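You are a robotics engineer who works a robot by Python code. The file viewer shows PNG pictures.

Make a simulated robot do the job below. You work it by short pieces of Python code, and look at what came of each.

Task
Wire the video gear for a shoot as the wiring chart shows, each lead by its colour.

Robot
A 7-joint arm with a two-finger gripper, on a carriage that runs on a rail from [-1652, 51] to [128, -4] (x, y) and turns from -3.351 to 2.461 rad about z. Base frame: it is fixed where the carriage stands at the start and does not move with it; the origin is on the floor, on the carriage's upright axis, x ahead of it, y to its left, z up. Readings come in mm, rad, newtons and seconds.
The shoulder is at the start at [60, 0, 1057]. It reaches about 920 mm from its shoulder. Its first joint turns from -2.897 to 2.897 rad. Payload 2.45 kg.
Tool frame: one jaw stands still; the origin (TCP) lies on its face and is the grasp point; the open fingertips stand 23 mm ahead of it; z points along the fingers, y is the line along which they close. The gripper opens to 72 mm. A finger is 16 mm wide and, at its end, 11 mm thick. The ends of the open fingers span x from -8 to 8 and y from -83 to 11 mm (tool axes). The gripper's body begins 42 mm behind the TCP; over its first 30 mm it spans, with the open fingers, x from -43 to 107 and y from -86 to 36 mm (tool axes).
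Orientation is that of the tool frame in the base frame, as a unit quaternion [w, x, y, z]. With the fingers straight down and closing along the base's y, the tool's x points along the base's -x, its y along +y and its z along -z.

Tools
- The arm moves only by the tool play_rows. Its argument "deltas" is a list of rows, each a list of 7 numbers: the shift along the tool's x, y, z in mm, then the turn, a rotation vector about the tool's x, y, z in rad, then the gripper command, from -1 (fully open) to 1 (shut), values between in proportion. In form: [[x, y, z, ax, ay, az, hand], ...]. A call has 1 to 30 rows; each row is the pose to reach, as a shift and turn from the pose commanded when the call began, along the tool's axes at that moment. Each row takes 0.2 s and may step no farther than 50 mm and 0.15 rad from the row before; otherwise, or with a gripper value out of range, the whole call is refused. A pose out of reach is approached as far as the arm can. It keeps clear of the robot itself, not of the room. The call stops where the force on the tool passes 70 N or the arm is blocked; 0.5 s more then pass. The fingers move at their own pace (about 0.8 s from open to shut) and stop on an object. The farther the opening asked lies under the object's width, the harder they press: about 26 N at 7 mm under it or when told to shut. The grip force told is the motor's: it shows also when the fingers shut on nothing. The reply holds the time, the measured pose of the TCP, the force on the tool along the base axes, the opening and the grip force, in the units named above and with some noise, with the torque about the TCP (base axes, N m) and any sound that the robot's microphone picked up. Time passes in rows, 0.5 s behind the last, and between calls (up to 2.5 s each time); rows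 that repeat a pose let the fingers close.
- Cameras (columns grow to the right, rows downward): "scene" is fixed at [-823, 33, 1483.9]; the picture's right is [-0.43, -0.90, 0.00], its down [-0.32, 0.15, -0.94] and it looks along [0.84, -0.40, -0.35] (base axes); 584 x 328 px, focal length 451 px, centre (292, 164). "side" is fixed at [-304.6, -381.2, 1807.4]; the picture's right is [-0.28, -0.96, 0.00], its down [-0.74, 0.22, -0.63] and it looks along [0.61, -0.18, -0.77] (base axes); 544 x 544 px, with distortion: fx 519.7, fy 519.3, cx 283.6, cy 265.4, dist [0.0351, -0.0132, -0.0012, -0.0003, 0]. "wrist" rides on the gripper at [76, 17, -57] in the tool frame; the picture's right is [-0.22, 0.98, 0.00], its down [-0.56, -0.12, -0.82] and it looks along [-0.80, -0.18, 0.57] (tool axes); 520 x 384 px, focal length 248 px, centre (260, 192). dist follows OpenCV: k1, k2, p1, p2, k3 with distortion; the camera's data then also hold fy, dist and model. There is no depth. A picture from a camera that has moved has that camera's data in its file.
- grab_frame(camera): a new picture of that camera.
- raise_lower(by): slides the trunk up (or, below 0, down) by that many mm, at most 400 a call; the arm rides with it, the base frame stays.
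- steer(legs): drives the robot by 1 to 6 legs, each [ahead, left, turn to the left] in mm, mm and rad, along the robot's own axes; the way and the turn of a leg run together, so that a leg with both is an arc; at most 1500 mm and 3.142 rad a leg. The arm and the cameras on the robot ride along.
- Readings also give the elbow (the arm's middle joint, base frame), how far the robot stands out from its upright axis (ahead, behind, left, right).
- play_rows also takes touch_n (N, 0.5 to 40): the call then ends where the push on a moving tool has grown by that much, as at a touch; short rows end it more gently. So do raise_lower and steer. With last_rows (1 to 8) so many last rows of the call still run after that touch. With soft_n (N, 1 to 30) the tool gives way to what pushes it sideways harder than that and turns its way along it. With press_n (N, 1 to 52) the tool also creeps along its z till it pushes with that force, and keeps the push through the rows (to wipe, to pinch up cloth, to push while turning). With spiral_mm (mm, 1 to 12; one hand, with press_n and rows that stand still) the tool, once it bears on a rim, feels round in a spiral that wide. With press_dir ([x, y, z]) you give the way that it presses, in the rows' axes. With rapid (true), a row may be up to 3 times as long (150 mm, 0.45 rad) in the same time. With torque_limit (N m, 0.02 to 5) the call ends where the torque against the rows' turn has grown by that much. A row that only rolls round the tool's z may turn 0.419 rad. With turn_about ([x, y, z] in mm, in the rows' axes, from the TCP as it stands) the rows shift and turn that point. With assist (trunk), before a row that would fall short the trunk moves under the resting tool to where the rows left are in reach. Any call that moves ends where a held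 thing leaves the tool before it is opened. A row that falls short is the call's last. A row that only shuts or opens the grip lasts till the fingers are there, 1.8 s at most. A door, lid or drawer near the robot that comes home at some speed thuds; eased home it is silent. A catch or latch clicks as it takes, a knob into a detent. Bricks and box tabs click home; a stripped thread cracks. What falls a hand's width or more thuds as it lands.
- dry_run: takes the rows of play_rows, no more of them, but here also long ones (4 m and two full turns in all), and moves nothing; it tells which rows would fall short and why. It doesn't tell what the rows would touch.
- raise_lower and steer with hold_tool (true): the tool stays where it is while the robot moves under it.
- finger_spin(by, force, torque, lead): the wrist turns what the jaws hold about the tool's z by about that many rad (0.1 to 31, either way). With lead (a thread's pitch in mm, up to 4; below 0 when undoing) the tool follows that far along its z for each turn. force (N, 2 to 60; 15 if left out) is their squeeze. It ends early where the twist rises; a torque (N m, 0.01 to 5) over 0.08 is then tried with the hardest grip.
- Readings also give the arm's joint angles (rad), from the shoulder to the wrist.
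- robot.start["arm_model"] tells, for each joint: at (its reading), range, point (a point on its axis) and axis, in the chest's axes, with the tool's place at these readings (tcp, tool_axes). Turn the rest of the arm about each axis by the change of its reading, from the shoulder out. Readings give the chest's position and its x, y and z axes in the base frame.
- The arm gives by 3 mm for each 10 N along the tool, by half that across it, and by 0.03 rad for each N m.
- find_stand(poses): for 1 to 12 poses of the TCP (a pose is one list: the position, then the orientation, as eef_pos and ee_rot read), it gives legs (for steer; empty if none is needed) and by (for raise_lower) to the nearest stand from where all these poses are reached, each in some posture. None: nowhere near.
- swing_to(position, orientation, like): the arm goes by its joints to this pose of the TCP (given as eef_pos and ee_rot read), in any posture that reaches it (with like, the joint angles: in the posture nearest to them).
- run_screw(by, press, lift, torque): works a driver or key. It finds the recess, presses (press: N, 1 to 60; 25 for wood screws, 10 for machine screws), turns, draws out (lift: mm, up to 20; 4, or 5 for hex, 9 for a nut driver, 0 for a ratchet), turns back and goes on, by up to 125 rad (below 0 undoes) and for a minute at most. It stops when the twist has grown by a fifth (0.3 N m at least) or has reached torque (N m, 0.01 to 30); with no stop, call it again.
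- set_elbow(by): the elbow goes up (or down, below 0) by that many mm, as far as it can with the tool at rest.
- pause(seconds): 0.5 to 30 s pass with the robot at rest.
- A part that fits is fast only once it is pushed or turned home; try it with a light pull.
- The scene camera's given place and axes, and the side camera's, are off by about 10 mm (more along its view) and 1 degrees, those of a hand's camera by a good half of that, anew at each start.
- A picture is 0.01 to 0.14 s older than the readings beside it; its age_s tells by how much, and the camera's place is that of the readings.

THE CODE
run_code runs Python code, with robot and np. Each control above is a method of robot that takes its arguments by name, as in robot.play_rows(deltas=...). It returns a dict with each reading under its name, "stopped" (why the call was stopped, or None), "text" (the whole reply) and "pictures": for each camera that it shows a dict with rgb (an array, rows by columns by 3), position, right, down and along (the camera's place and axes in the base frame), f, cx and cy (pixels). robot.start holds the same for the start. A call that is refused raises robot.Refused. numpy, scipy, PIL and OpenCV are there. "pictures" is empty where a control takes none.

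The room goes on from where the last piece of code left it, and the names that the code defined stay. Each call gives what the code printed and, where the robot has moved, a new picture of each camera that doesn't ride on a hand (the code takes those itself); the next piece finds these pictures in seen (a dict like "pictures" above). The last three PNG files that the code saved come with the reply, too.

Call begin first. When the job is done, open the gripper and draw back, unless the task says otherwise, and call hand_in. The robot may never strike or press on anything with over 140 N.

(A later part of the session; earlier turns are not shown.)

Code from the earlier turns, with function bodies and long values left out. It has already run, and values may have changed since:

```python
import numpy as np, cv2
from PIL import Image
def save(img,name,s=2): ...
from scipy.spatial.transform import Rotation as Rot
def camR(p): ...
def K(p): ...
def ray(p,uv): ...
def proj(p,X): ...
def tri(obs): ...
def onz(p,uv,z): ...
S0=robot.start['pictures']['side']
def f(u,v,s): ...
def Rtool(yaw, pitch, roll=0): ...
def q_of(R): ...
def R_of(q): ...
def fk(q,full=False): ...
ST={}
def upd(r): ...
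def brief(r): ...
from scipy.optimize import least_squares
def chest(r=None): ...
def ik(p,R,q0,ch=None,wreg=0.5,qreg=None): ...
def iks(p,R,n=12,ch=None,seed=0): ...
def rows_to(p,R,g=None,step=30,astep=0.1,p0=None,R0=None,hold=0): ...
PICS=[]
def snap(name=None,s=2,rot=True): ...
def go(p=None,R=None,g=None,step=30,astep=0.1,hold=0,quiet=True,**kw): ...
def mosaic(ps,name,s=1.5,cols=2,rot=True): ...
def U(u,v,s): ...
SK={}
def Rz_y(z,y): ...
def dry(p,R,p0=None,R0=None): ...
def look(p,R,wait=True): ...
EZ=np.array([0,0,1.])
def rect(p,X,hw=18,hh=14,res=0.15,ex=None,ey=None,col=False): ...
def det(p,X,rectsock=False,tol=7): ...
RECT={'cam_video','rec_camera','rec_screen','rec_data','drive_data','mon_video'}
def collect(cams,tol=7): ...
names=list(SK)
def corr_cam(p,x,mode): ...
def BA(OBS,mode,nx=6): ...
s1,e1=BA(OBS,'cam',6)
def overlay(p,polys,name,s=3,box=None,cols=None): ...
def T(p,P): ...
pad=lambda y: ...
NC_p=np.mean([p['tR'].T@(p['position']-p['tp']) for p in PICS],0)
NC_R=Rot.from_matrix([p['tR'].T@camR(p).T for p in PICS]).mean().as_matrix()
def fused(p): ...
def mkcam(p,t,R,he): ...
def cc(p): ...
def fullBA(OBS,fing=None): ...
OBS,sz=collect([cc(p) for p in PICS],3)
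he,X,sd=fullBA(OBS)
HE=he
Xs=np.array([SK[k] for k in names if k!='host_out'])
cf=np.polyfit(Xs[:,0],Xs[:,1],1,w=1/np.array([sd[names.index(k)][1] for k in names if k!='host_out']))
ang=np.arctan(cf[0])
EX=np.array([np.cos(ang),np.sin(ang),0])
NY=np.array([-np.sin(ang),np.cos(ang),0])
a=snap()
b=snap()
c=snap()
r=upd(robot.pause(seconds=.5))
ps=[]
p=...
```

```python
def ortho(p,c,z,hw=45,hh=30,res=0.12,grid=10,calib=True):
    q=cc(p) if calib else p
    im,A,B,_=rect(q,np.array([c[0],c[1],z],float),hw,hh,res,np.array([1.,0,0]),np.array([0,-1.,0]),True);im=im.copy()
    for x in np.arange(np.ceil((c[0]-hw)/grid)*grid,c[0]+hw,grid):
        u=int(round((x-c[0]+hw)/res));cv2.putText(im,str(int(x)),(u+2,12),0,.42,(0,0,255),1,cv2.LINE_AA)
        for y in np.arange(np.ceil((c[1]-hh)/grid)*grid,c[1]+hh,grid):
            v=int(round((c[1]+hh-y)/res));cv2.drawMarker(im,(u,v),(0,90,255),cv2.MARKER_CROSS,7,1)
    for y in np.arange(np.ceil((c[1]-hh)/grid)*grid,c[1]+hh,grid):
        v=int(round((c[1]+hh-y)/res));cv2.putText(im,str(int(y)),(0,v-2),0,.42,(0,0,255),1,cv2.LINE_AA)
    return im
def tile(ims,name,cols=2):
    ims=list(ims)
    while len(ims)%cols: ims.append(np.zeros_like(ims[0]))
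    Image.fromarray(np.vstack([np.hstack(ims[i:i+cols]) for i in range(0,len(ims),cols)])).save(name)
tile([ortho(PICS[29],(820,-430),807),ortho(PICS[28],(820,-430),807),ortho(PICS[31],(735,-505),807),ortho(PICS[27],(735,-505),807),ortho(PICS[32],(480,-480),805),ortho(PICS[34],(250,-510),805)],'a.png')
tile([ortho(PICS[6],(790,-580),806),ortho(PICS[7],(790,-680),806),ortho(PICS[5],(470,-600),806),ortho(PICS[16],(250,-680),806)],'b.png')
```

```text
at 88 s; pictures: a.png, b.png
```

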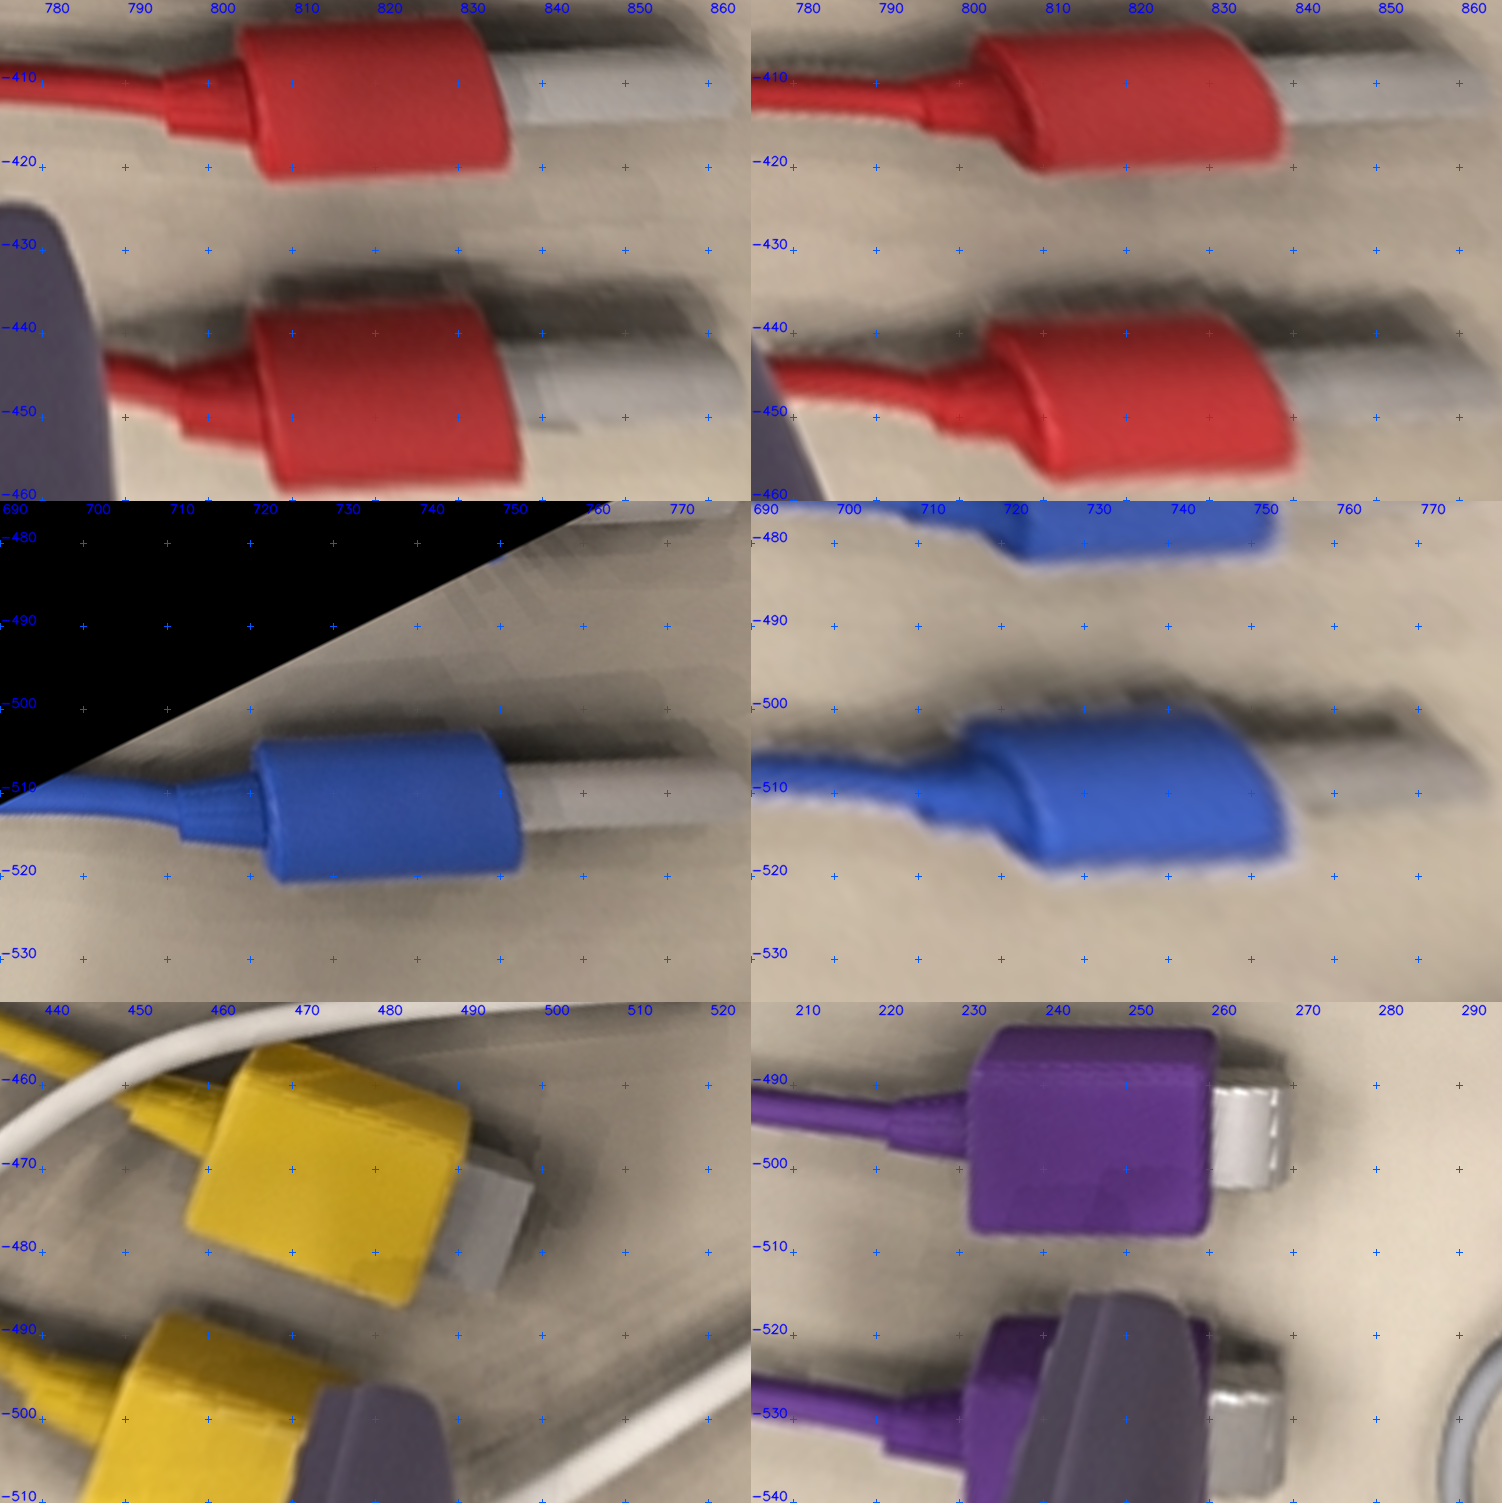

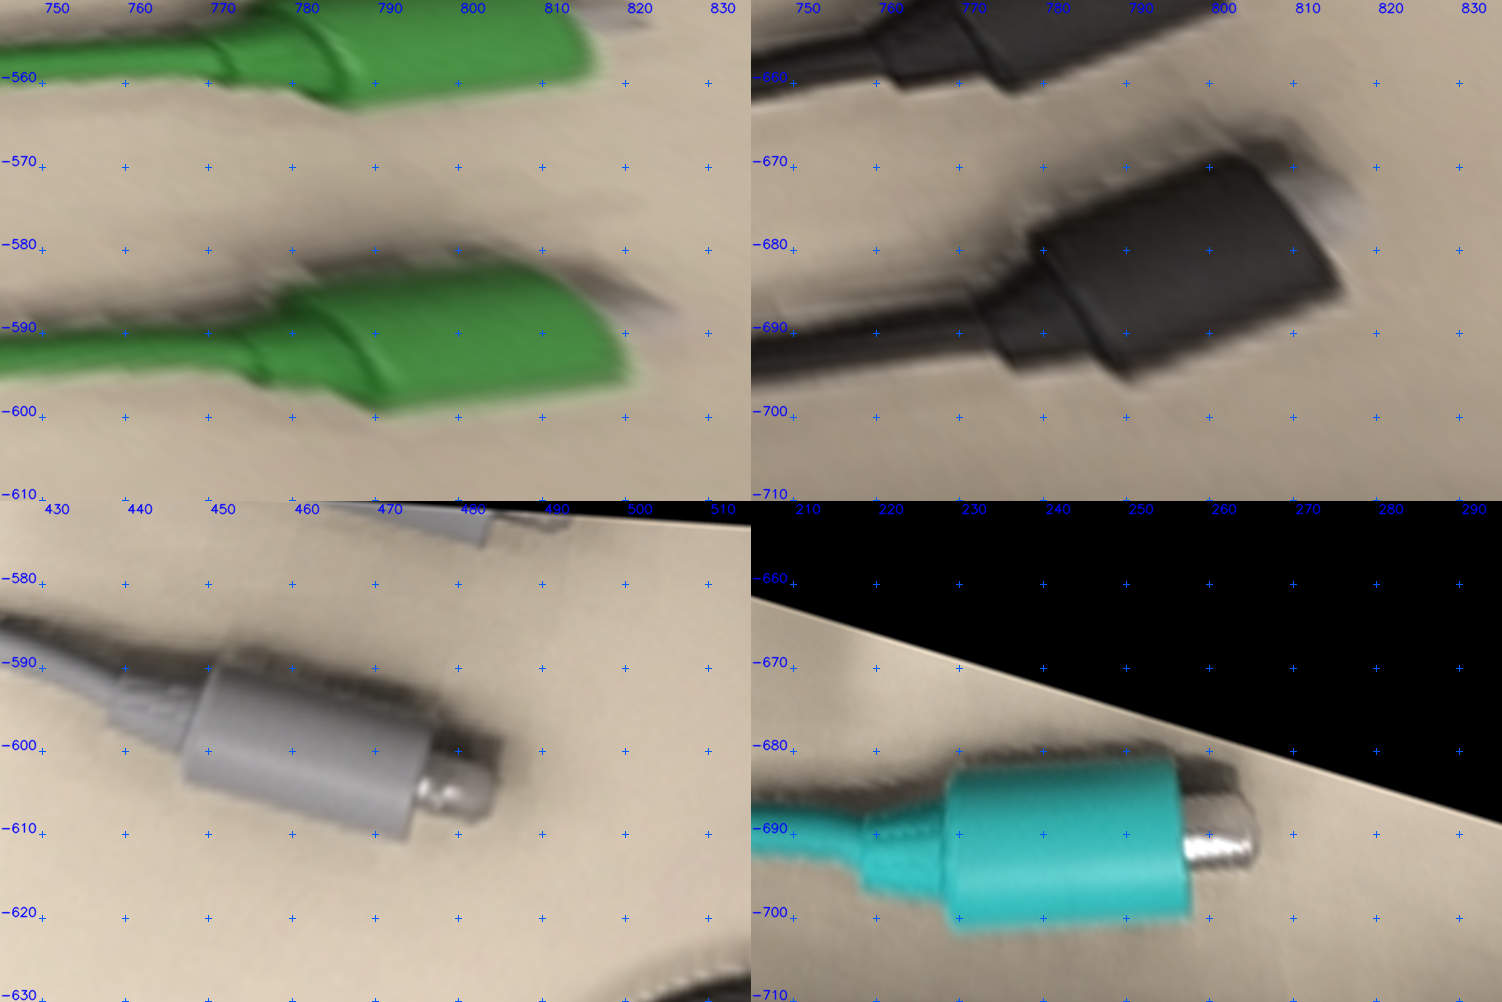

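```python
go([200,-480,1000],Rtool(-90,0))
Rs=camR(S0);ctr=S0['position']+Rs[2]*520
HV=[]
for nm,R in [('from -x',Rz_y(Rs[0],Rs[1])),('from y',Rz_y(Rs[0],-Rs[2])),('from +x',Rz_y(Rs[0],-Rs[1]))]:
    p=ctr+Rs[0]*110
    print(nm,p,[np.round(q,2) for q in iks(p,R,8)])
print(ST['r']['joint angles'])
```

```text
t=89.3 p=[199.9, -477.2, 998.5] F=[-0.7, 1.0, 0.1] M=[0.01, 0.02, 0.01] w=71.5 gf=0.1 stop=None joints allow a turn about the tool's z of: [5.411, -3.491]
from -x [ -19.767 -580.037 1405.114] [array([ 2.51,  0.36,  1.51,  1.76, -2.57,  0.45, -0.44]), array([ 1.13,  0.09, -0.22,  1.76,  2.71,  0.34,  0.95]), array([ 1.02,  0.09, -0.34,  1.76, -0.29, -0.34, -1.98])]
from y [ -19.767 -580.037 1405.114] [array([ 2.43,  0.22,  1.29,  1.76, -2.84,  0.34, -1.56]), array([ 2.49,  0.3 ,  1.44,  1.76,  0.68, -0.4 ,  1.5 ]), array([ 0.85,  0.1 , -0.53,  1.76,  2.63,  0.35, -0.52])]
from +x [ -19.767 -580.037 1405.114] [array([ 1.53,  0.09,  0.2 ,  1.76, -0.16, -0.32,  0.98]), array([ 0.18,  0.52, -1.67,  1.76,  2.03,  0.79, -1.27])]
[1.244, 0.466, 0.424, 2.025, -0.494, 0.819, 0.11]
at 89 s; pictures: scene, side
```

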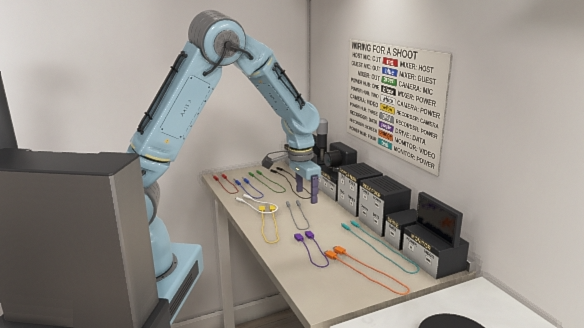

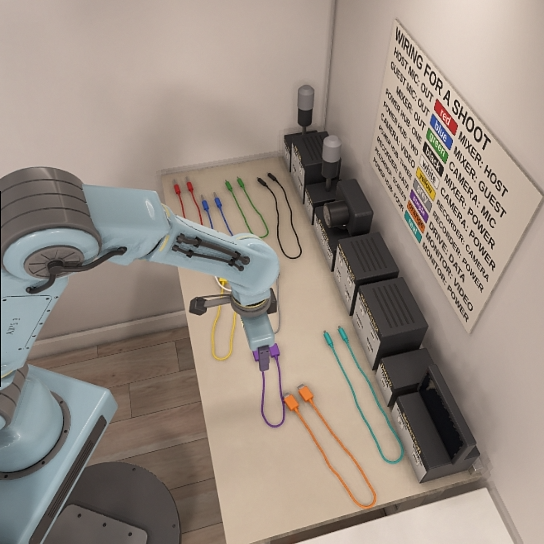

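```python
def swing(p,R,like=None):
    kw={} if like is None else {'like':[float(a) for a in like]}
    r=upd(robot.swing_to(position=[float(a) for a in p],orientation=q_of(R),**kw))
    if r['stopped'] or np.linalg.norm(ST['p']-p)>3: brief(r)
    return r
def side(): return robot.grab_frame(camera='side')['pictures']['side']
p=ctr+Rs[0]*100
swing(p,Rz_y(Rs[0],-Rs[1]),[1.53,0.09,0.2,1.76,-0.16,-0.32,0.98]);upd(robot.pause(seconds=.5));HV.append((side(),ST['p'].copy(),ST['R'].copy(),ST['r']))
go(p,Rz_y(Rs[0],-Rs[2]));upd(robot.pause(seconds=.5));HV.append((side(),ST['p'].copy(),ST['R'].copy(),ST['r']))
print(ST['r']['joint angles'])
def handview(h,e2,hh=130):
    c,tp,tR,_=h
    im,A,B,_=rect(c,tp+tR[:,2]*-150,200,hh,0.3,tR[:,2],-tR[:,e2],True);im=im.copy()
    for z in range(-340,50,20):
        u=int((z+150+200)/.3);cv2.putText(im,str(z),(u-10,12),0,.4,(0,0,255),1,cv2.LINE_AA)
        for y in range(-120,121,20):
            v=int((hh-y)/.3);cv2.drawMarker(im,(u,v),(255,0,0),cv2.MARKER_CROSS,6,1)
            if z==-340: cv2.putText(im,str(y),(0,v),0,.4,(0,0,255),1,cv2.LINE_AA)
    return im
tile([handview(HV[0],1),handview(HV[1],0)],'a.png',1)
```

```text
[1.639, 0.061, 0.318, 1.796, -0.143, -0.332, 2.534]
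at 97 s; pictures: scene, side, a.png
```

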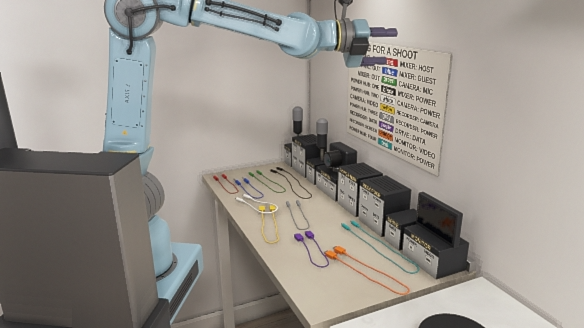

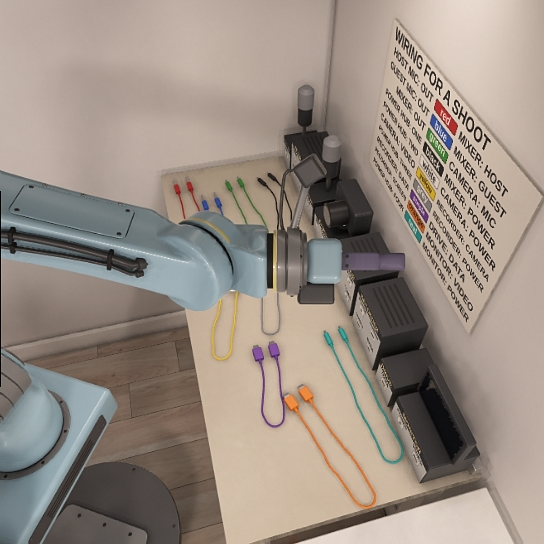

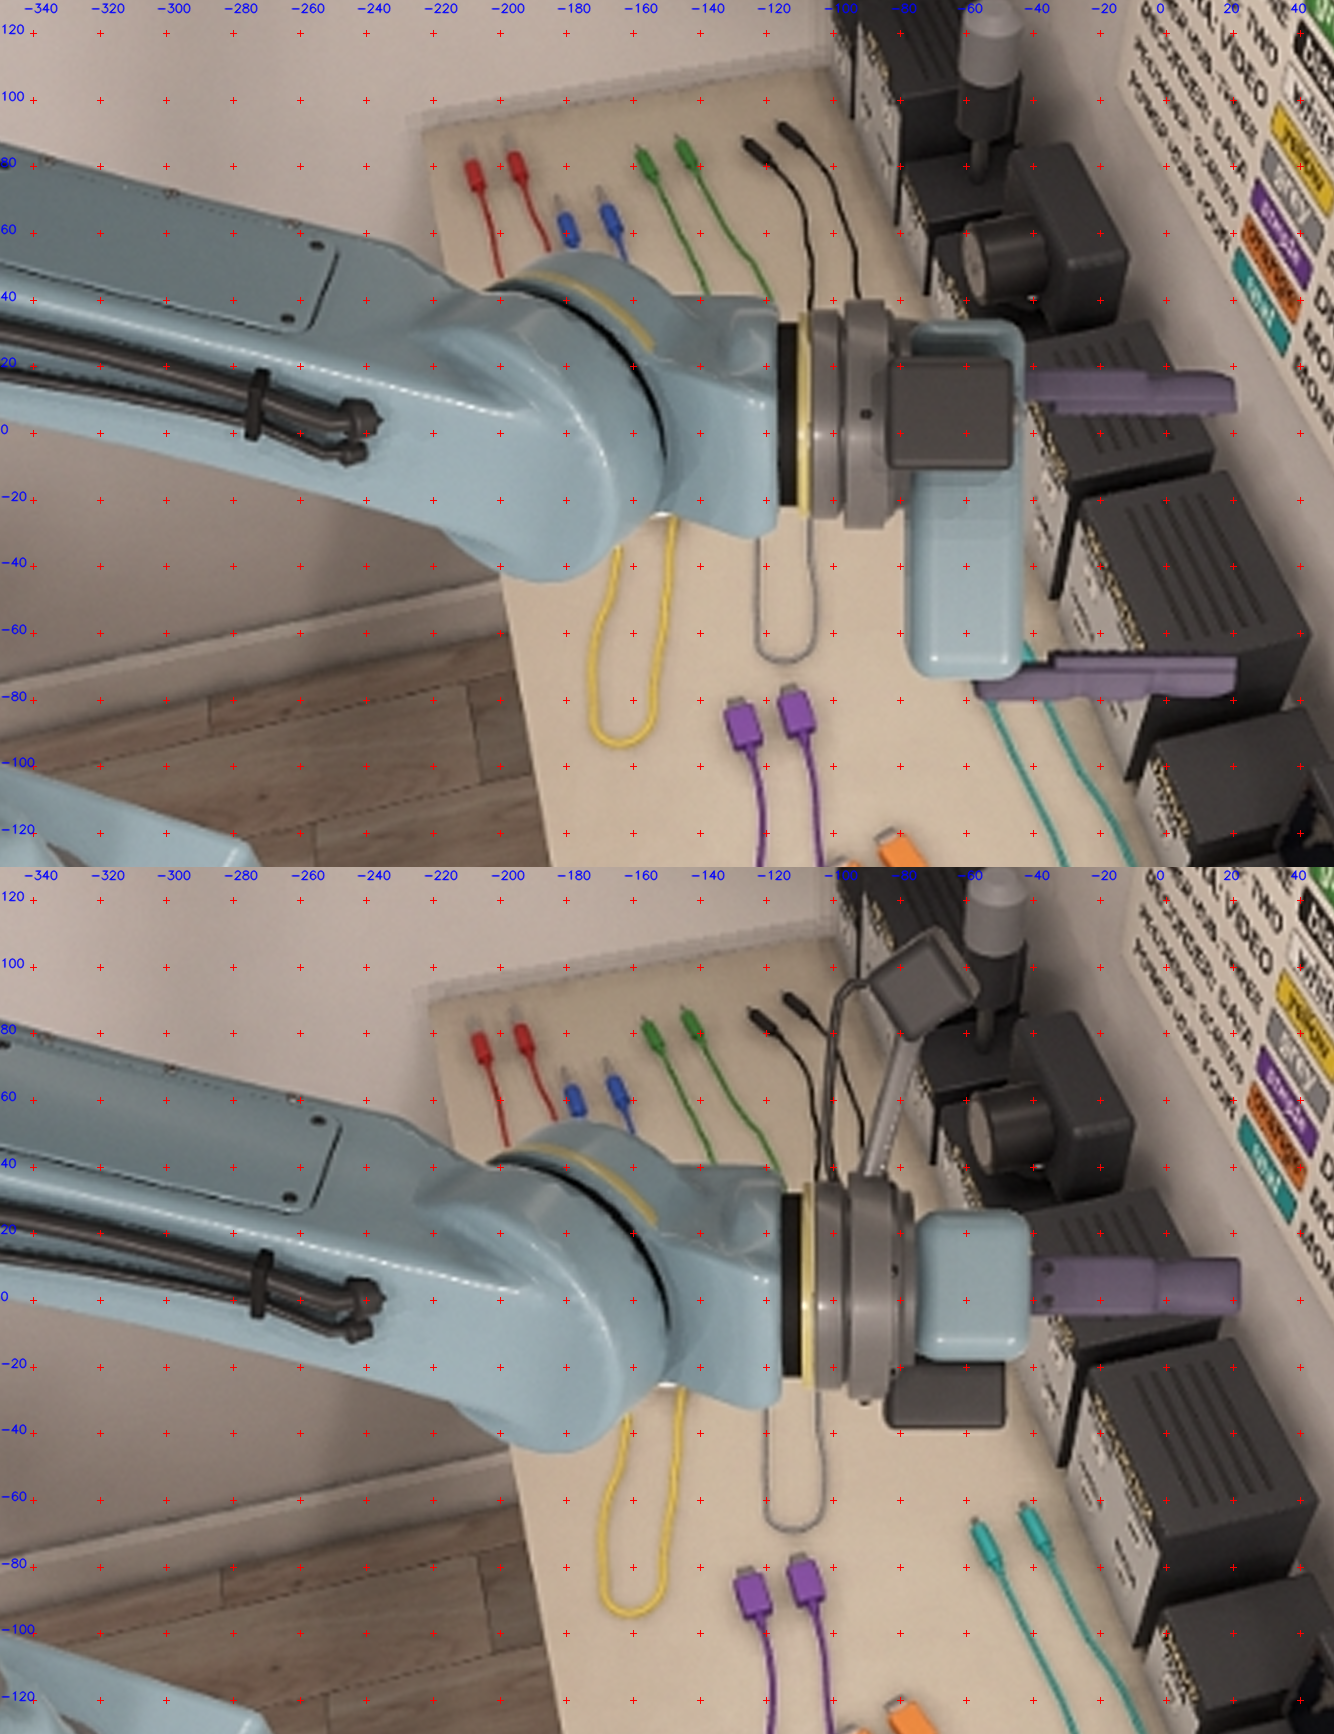

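```python
F0=np.array([0,np.polyval(cf,0),0])
def row(X): X=np.array(X,float);return np.stack([(X-F0)@EX,(X-F0)@NY,X[...,2]],-1)
def unrow(a,s,z): return F0+EX*a+NY*s+EZ*z
for i,u,v in [(28,944,495),(28,1250,255),(28,1330,650),(29,335,908),(29,20,1250),(29,10,1298),(29,880,1278),(30,1122,1100),(30,1590,945),(31,0,525),(31,380,320)]:
    X=onz(cc(PICS[i]),U(u,v,1.7),800);print(i,X,row(X))
print({k:np.round(row(v)[0],1) for k,v in SK.items()})
# device fronts rectified
def facev(i,a,z=900,hw=130,hh=110):
    im,A,B,_=rect(cc(PICS[i]),unrow(a,0,z),hw,hh,.35,col=True);im=im.copy()
    for aa in np.arange(np.ceil((a-hw)/20)*20,a+hw,20):
        u=int((a+hw-aa)/.35);cv2.putText(im,str(int(aa)),(u-10,12),0,.4,(0,0,255),1,cv2.LINE_AA)
        for zz in range(800,1010,20):
            cv2.drawMarker(im,(u,int((z+hh-zz)/.35)),(255,0,0),cv2.MARKER_CROSS,6,1)
    return im
tile([facev(7,790),facev(9,720),facev(4,480),facev(1,100)],'a.png')
```

```text
28 [ 891.86  -375.715  800.   ] [881.098 365.031 800.   ]
28 [ 894.19  -631.891  800.   ] [891.27  109.047 800.   ]
28 [ 739.742 -371.322  800.   ] [728.916 364.765 800.   ]
29 [ 879.28  -742.974  800.   ] [879.767  -2.441 800.   ]
29 [ 895.624 -387.762  800.   ] [885.229 353.105 800.   ]
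29 [ 887.249 -375.315  800.   ] [876.476 365.29  800.   ]
29 [ 672.651 -369.218  800.   ] [661.792 364.814 800.   ]
30 [ 890.583 -378.352  800.   ] [879.902 362.356 800.   ]
30 [ 882.899 -724.228  800.   ] [882.811  16.407 800.   ]
31 [ 637.801 -580.949  800.   ] [633.44  152.115 800.   ]
31 [ 894.064 -682.075  800.   ] [892.68   58.882 800.   ]
{'mix_power': np.float64(760.7), 'mix_out': np.float64(700.7), 'mix_host': np.float64(760.4), 'mix_guest': np.float64(700.6), 'guest_out': np.float64(620.7), 'cam_mic': np.float64(543.8), 'cam_power': np.float64(495.9), 'cam_video': np.float64(448.1), 'hub1': np.float64(376.2), 'hub2': np.float64(376.2), 'hub3': np.float64(316.2), 'hub4': np.float64(316.3), 'rec_power': np.float64(238.3), 'rec_camera': np.float64(238.3), 'rec_screen': np.float64(174.4), 'rec_data': np.float64(174.3), 'drive_data': np.float64(91.4), 'mon_power': np.float64(6.4), 'mon_video': np.float64(-63.6), 'host_out': np.float64(840.4)}
at 97 s; pictures: a.png
```

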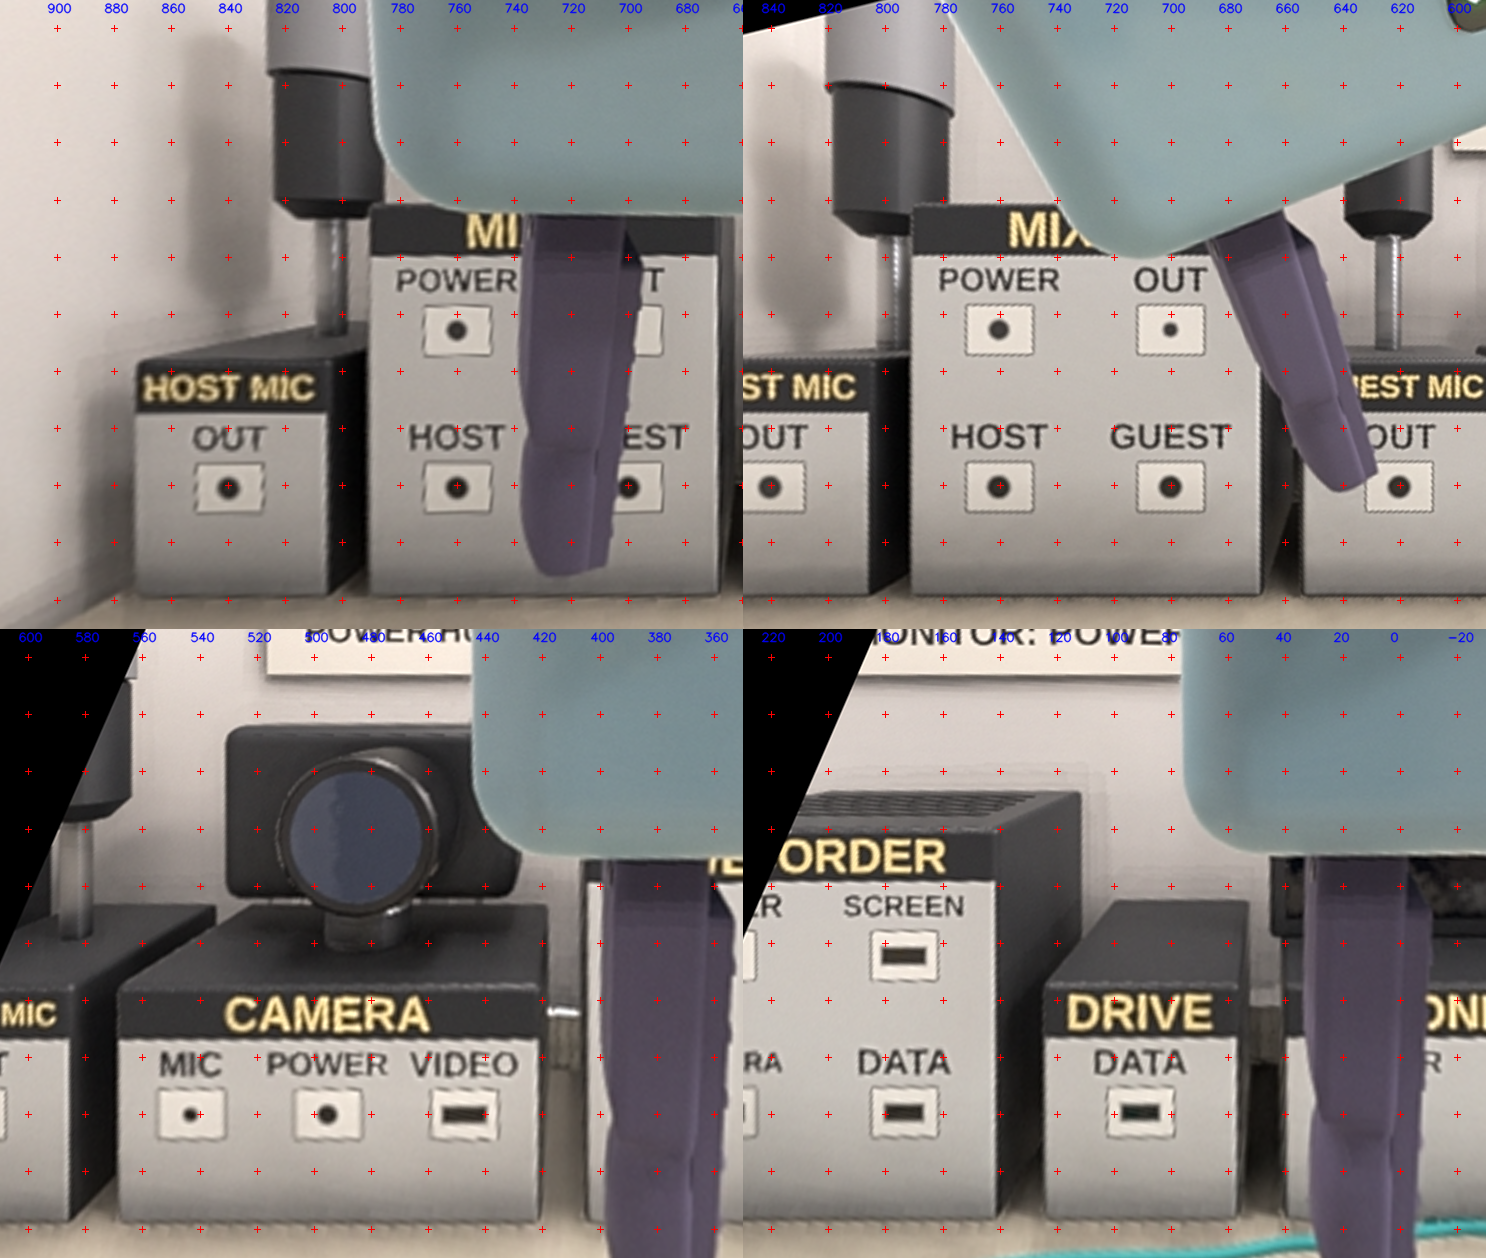

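```python
import itertools
SK['host_out']=unrow(840.2,0,839.9)
def boxp(x,y,z,n=3): return np.array(list(itertools.product(np.linspace(*x,n),np.linspace(*y,n),np.linspace(*z,n))))
def ring(r,z): t=np.linspace(0,2*np.pi,16,endpoint=False);return np.c_[r*np.cos(t),r*np.sin(t),np.full(16,z)]
_Rc=Rot.from_rotvec(HE[3:]).as_matrix()
CAMB=np.vstack([c+boxp((-15,15),(-15,15),(-28,0))@_Rc.T for c in (HE[:3]+np.array([2,0,1]),np.array([76,17,-57.]))])
def handpts(w):
    return {'fix':boxp((-8,8),(0,11),(-42,23),4),'mov':boxp((-8,8),(-w-11,-w),(-42,23),4),'palm':np.vstack([boxp((-22,22),(-77,28),(-76,-42),5),boxp((-8,8),(-w-14,-w),(-56,-10),2)]),
     'motor':boxp((-43,-22),(-16,16),(-83,-47)),'cam':CAMB,'flange':np.vstack([ring(35,-80),ring(35,-95),ring(37,-118),ring(38,-150)])}
PLUGGED={}
def envd(X,r=0):
    w=row(X);a,s,z=w[:,0],w[:,1],w[:,2]
    d={'table':np.sqrt(np.maximum(s-365,0)**2+np.maximum(z-800,0)**2)+np.minimum(np.maximum(z-800,s-365),0),
       'dev':np.where(z>1060,np.minimum(s+125,np.hypot(np.maximum(s,0),z-1060)),s),'wall':883-a}
    for k,rr in PLUGGED.items():
        c=row(SK[k]);d[k]=np.sqrt((a-c[0])**2+(z-c[2])**2+np.maximum(s-40,0)**2)-rr
    return {k:float((v-r).min()) for k,v in d.items()}
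def clear(p,R,w=14,q=None,ch=None,n=4,skip=()):
    out=[]
    for nm,P in handpts(w).items():
        for k,v in envd(np.array(p)+P@R.T).items(): out.append((round(v,1),nm,k))
    for k,v in envd((np.array(p)-R[:,2]*181.6)[None],51).items(): out.append((round(v,1),'wrist',k))
    if q is not None:
        c,C=ch or chest();_,_,P,_=fk(q,True);P=c+P@C.T
        for nm,A,B,r in [('fore',P[3],P[5],46),('elbow',P[3],P[3],72),('upper',P[1],P[3],62)]:
            for k,v in envd(A+np.linspace(0,1,8)[:,None]*(B-A),r).items(): out.append((round(v,1),nm,k))
    return sorted([o for o in out if (o[1],o[2]) not in skip])[:n]
def Rgrip(d,psi,phi=0,cfg='F'):
    # d: plug direction (unit, horizontal). psi: angle between plug and tool z. phi: lean of the hand about d (+ = hand leans to the plug's right)
    d=np.array(d,float);d/=np.linalg.norm(d);up=EZ-d*d[2];up/=np.linalg.norm(up);rt=np.cross(d,up)
    h=np.cos(np.radians(phi))*up+np.sin(np.radians(phi))*rt;ps=np.radians(psi)
    z=np.cos(ps)*d-np.sin(ps)*h;x=np.sin(ps)*d+np.cos(ps)*h
    if cfg=='B': x=-x
    return np.array([x,np.cross(z,x),z]).T
def mkch(x,y,hd,z): return np.array([x,y,z]),Rot.from_rotvec([0,0,hd]).as_matrix()
DIN=-NY
for cx in (125,128):
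  for psi,phi in [(47.5,82),(45,82),(45,80),(42,80),(40,80)]:
    R=Rgrip(DIN,psi,phi);G=np.array([3,-7,23.])
    for s in np.arange(36,60,.5):
        p=SK['host_out']+NY*s-R@G;W=p-R[:,2]*181.6
        if np.hypot(np.hypot(W[0]-cx,W[1]+4)-60,W[2]-885)<733.5: break
    print(cx,psi,phi,s,W,clear(p,R))
ch=mkch(128,-4,-0.775,885);R=Rgrip(DIN,45,81);p=SK['host_out']+NY*50-R@G
for q in iks(p,R,16,ch): print(q,clear(p,R,14,q,ch,6))
```

```text
125 47.5 82 42.0 [ 697.115 -552.429  853.68 ] [(2.7, 'wrist', 'table'), (8.6, 'flange', 'table'), (9.1, 'cam', 'table'), (9.6, 'palm', 'table')]
125 45 82 42.5 [ 703.529 -545.765  852.808] [(1.8, 'wrist', 'table'), (8.1, 'flange', 'table'), (9.2, 'cam', 'table'), (9.2, 'palm', 'table')]
125 45 80 43.0 [ 704.081 -545.281  857.76 ] [(6.8, 'wrist', 'table'), (10.3, 'palm', 'table'), (10.8, 'flange', 'table'), (14.1, 'cam', 'table')]
125 42 80 44.5 [ 712.104 -536.763  856.392] [(5.4, 'wrist', 'table'), (9.8, 'palm', 'table'), (10.1, 'flange', 'table'), (14.1, 'cam', 'table')]
125 40 80 46.5 [ 717.679 -530.325  855.445] [(4.4, 'wrist', 'table'), (9.4, 'palm', 'table'), (9.6, 'flange', 'table'), (14.1, 'cam', 'table')]
128 47.5 82 38.5 [ 697.008 -555.928  853.68 ] [(2.7, 'wrist', 'table'), (8.6, 'flange', 'table'), (9.1, 'cam', 'table'), (9.6, 'palm', 'table')]
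128 45 82 39.0 [ 703.421 -549.263  852.808] [(1.8, 'wrist', 'table'), (8.1, 'flange', 'table'), (9.2, 'cam', 'table'), (9.2, 'palm', 'table')]
128 45 80 39.5 [ 703.974 -548.78   857.76 ] [(6.8, 'wrist', 'table'), (10.3, 'palm', 'table'), (10.8, 'flange', 'table'), (14.1, 'cam', 'table')]
128 42 80 41.0 [ 711.996 -540.262  856.392] [(5.4, 'wrist', 'table'), (9.8, 'palm', 'table'), (10.1, 'flange', 'table'), (14.1, 'cam', 'table')]
128 40 80 43.0 [ 717.572 -533.823  855.445] [(4.4, 'wrist', 'table'), (9.4, 'palm', 'table'), (9.6, 'flange', 'table'), (14.1, 'cam', 'table')]
[ 0.057  1.405  0.4    0.503 -2.835  0.303  0.625] [(4.3, 'wrist', 'table'), (9.2, 'fore', 'table'), (9.5, 'flange', 'table'), (9.8, 'palm', 'table'), (11.7, 'cam', 'table'), (19.8, 'motor', 'table')]
[-0.205  1.473 -0.907  0.504  0.009 -0.204 -0.682] [(4.3, 'wrist', 'table'), (9.2, 'fore', 'table'), (9.5, 'flange', 'table'), (9.8, 'palm', 'table'), (11.7, 'cam', 'table'), (19.8, 'motor', 'table')]
[-0.244  1.548 -1.284  0.503  2.842  0.222  2.932] [(4.3, 'wrist', 'table'), (9.3, 'fore', 'table'), (9.5, 'flange', 'table'), (9.8, 'palm', 'table'), (11.7, 'cam', 'table'), (19.8, 'motor', 'table')]
at 97 s; pictures: none, as the robot has not moved
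```

```python
def best_q(p,R,ch=None,n=10):
    qs=iks(p,R,n,ch)
    if not qs: return None
    return min(qs,key=lambda q:abs(q[2])*2+abs(q[4])+.3*abs(q[6]))
p=[400,-560,1000];R=Rtool(-30,10);q=best_q(p,R);print(q)
swing(p,R,q)
k=look([480,-650,870],Rtool(-2,10));print(ST['r']['joint angles'])
save(k['rgb'][::-1,::-1],'w.png',2)
tile([ortho(k,(540,-660),802,90,60,.25),ortho(PICS[33],(540,-660),802,90,60,.25)],'a.png')
```

```text
[ 0.748  0.647  0.226  1.641 -0.267  0.847 -0.843]
[0.693, 1.131, 0.321, 1.07, -0.445, 1.037, -1.3]
at 104 s; pictures: scene, side, w.png, a.png
```

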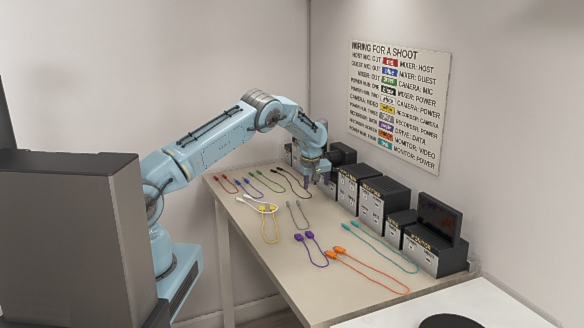

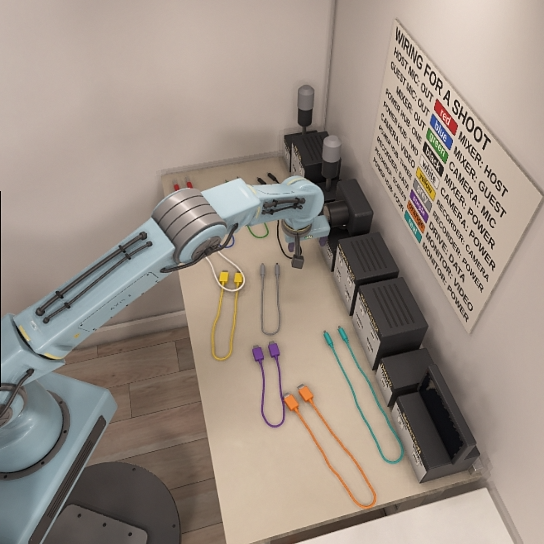

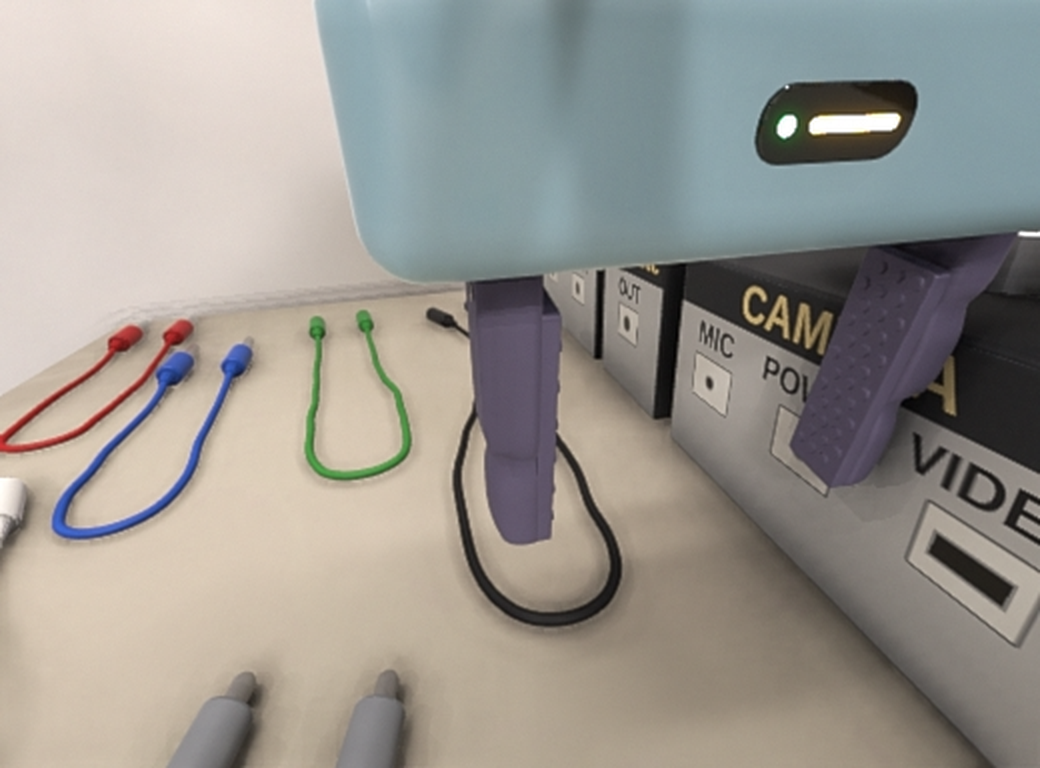

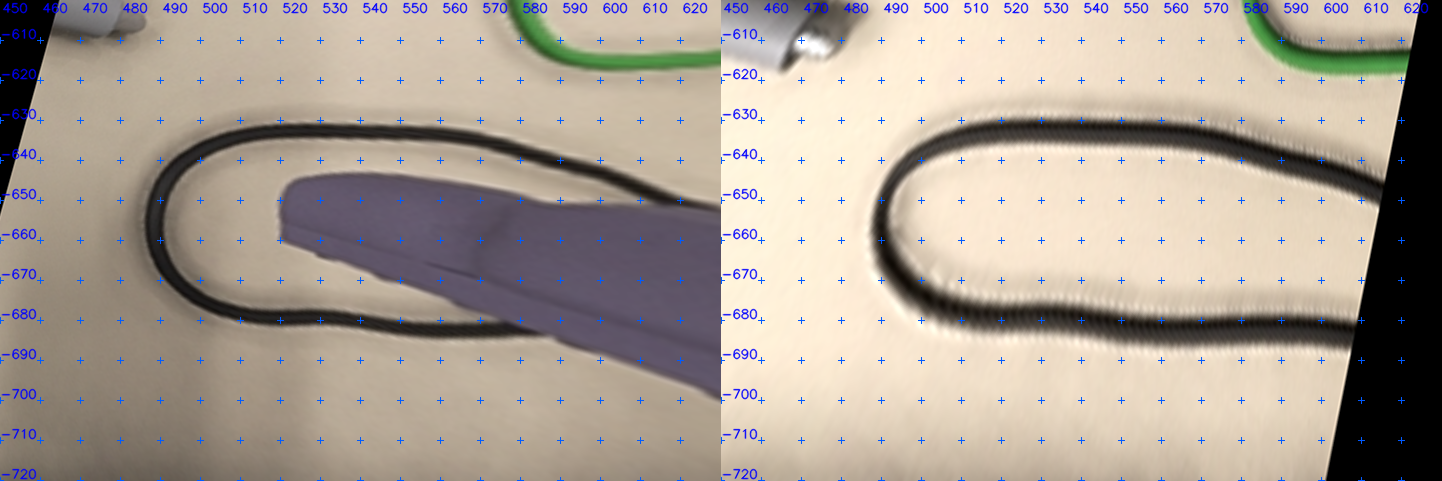

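```python
brief(ST['r']);print(clear(ST['p'],ST['R'],72))
old={k_:SK[k_].copy() for k_ in SK}
for k_ in ['cam_mic','cam_video','guest_out']:
    d=det(cc(k),SK[k_],k_ in RECT,8);print(k_,None if d is None else d[3]-SK[k_])
go(ST['p']+[0,50,10])
k=look([480,-640,890],Rtool(-90,15));save(k['rgb'][::-1,::-1],'w.png',2)
for k_ in SK:
    d=det(cc(k),SK[k_],k_ in RECT,8)
    if d: print(k_,d[3]-SK[k_])
```

```text
t=104.4 p=[478.5, -648.5, 867.8] F=[-2.3, 10.7, 2.1] M=[-0.35, 0.0, -0.19] w=67.6 gf=0.0 stop=None mean force: [-3.37, 11.06, 2.28]
[(-6.3, 'palm', 'dev'), (-3.5, 'mov', 'dev'), (29.5, 'wrist', 'dev'), (42.4, 'flange', 'dev')]
cam_mic [-1.26   0.039 -0.207]
cam_video [-0.773  0.024  0.079]
guest_out [-2.009  0.062 -0.279]
t=105.3 p=[480.0, -600.7, 880.8] F=[-0.3, -0.9, -0.7] M=[0.0, -0.01, -0.04] w=71.5 gf=0.1 stop=None joints allow a turn about the tool's z of: [5.411, -2.094]
guest_out [ 0.413 -0.013  0.512]
cam_mic [ 0.499 -0.015  0.344]
cam_power [ 0.492 -0.015  0.361]
hub1 [ 0.525 -0.016  0.254]
hub2 [ 0.586 -0.018  0.305]
rec_camera [ 0.657 -0.02   0.186]
at 109 s; pictures: scene, side, w.png
```

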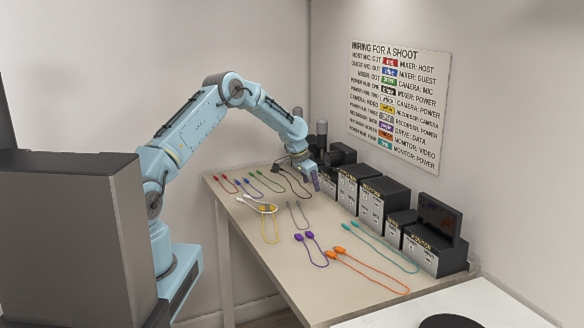

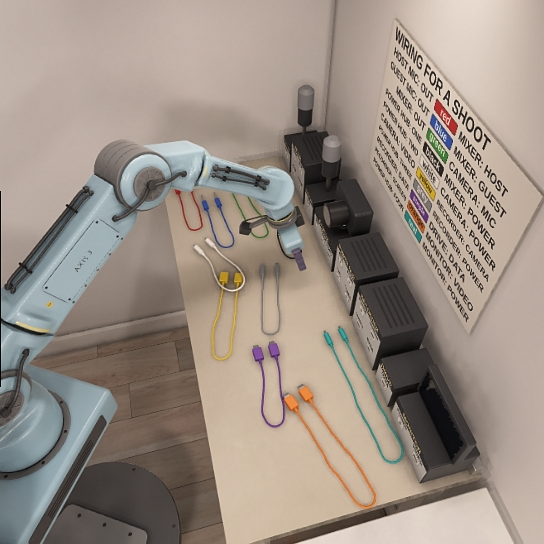

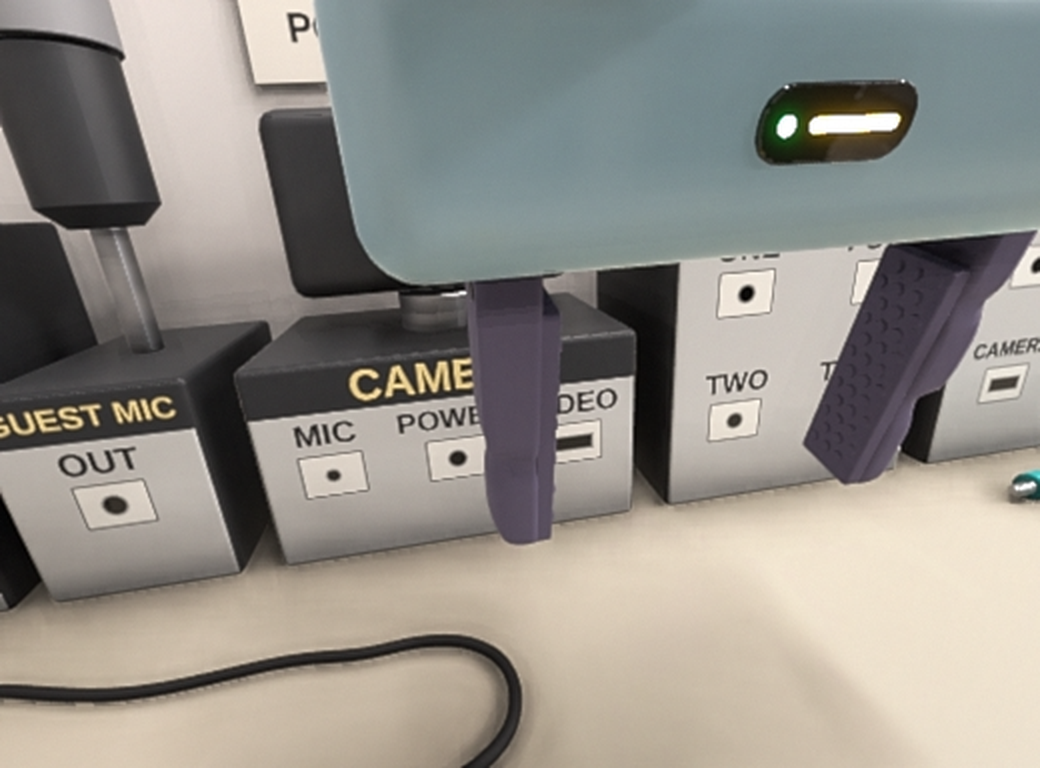

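```python
_go=go
def gw(w): return float(np.clip(1-w/36.,-1,1))
class Unsafe(Exception): pass
def pathclear(p,R,w,skip=(),n=8):
    p0,R0=ST['p'],ST['R'];a=Rot.from_matrix(R0.T@R).as_rotvec();worst=(999,)
    for t in np.linspace(0,1,n+1)[1:]:
        c=clear(p0+(np.array(p)-p0)*t,R0@Rot.from_rotvec(a*t).as_matrix(),w,n=1,skip=skip)[0]
        if c[0]<worst[0]: worst=c+(round(t,2),)
    return worst
FT=(('fix','table'),('mov','table'))
def mv(p=None,R=None,w=None,mc=6,skip=(),step=30,astep=0.1,hold=0,quiet=True,**kw):
    p=ST['p'] if p is None else np.array(p,float);R=ST['R'] if R is None else R
    wn=ST['r']['gripper_width'];c=pathclear(p,R,max(wn,w or 0),skip)
    if c[0]<mc: raise Unsafe(str(c))
    return _go(p,R,None if w is None else gw(w),step,astep,hold,quiet,**kw)
def brief(r):
    s=f"t={r.get('time_s')} p={r.get('eef_pos')} F={r.get('ft_force')} M={r.get('moment')} w={r.get('gripper_width')} gf={r.get('gripper_force')}"
    known=('time_s','eef_pos','ee_rot','ft_force','moment','gripper_width','gripper_force','joint angles','elbow','trunk travel','robot x','stands out','chest','joints allow')
    print(s,*[l for l in r['text'].split('\n') if not l.startswith(known)])
def grip(w,n=1):
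    ST['g']=gw(w);return upd(robot.play_rows(deltas=[[0,0,0,0,0,0,ST['g']]]*n))
def rest(t=.5): return upd(robot.pause(seconds=t))
def look(p,R,**kw):
    if not dry(p,R): return None
    mv(p,R,**kw);rest();return snap()
def show(p,name='w.png',s=2): save(p['rgb'][::-1,::-1],name,s)
R=Rtool(-90,0)
mv([494,-655,845],R,w=16);mv([494,-655,835],R,skip=FT)
r=mv([494,-655,823.3],R,skip=FT,step=3,touch_n=4);brief(r)
r=grip(0);brief(r);a=snap()
mv(ST['p']+[0,0,6],skip=FT);r=mv([420,-650,829],R,skip=FT,step=12);brief(r);b=snap()
mosaic([a,b],'a.png')
```

```text
t=112.4 p=[494.1, -655.4, 825.1] F=[-0.6, 0.5, -0.2] M=[-0.01, 0.06, 0.0] w=15.4 gf=0.2
t=113.2 p=[494.1, -655.3, 825.2] F=[0.1, -0.5, 0.3] M=[0.01, -0.03, -0.05] w=3.1 gf=25.7 mean force: [0.34, 0.03, 0.02]
t=116.1 p=[419.3, -648.9, 828.9] F=[-0.2, -0.1, 0.4] M=[-0.01, 0.0, -0.04] w=3.1 gf=25.6
at 116 s; pictures: scene, side, a.png
```

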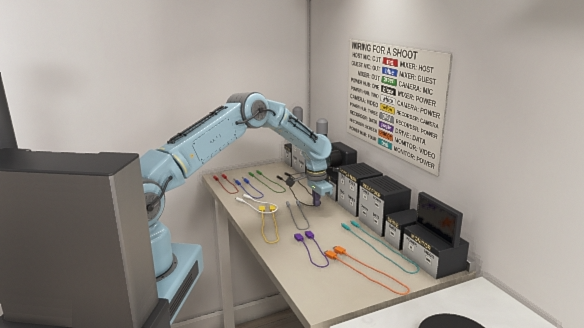

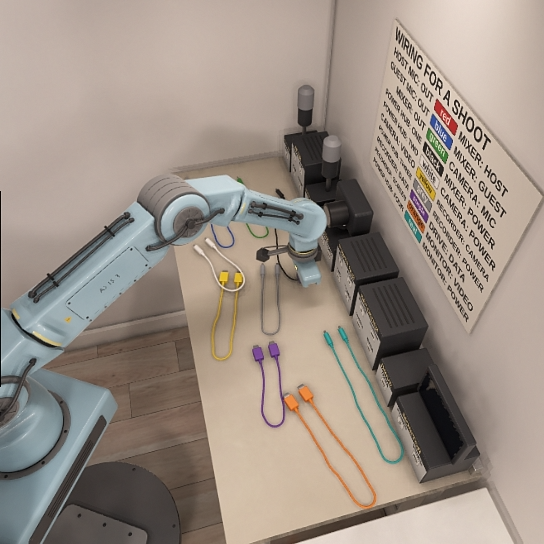

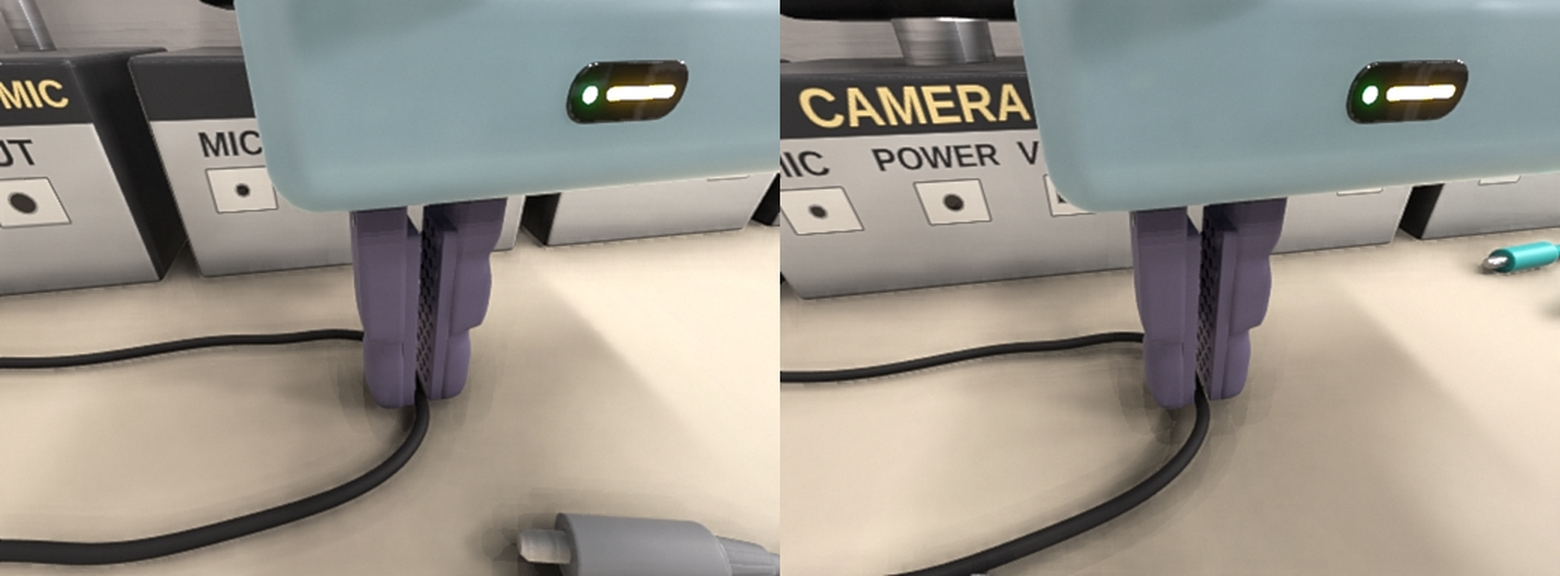

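```python
r=mv([280,-620,828],R,skip=FT,step=12);brief(r)
mv([280,-620,824.5],R,skip=FT,step=3,touch_n=4);grip(14);mv([281,-620,880],R,skip=FT)
k=look([560,-600,900],Rtool(-70,5),w=72);show(k)
tile([ortho(k,(580,-650),806,90,60,.2)],'a.png',1)
```

```text
t=120.0 p=[280.3, -619.6, 827.8] F=[-0.5, -0.1, 1.0] M=[-0.01, -0.01, -0.02] w=3.1 gf=26.1
at 125 s; pictures: scene, side, w.png, a.png
```

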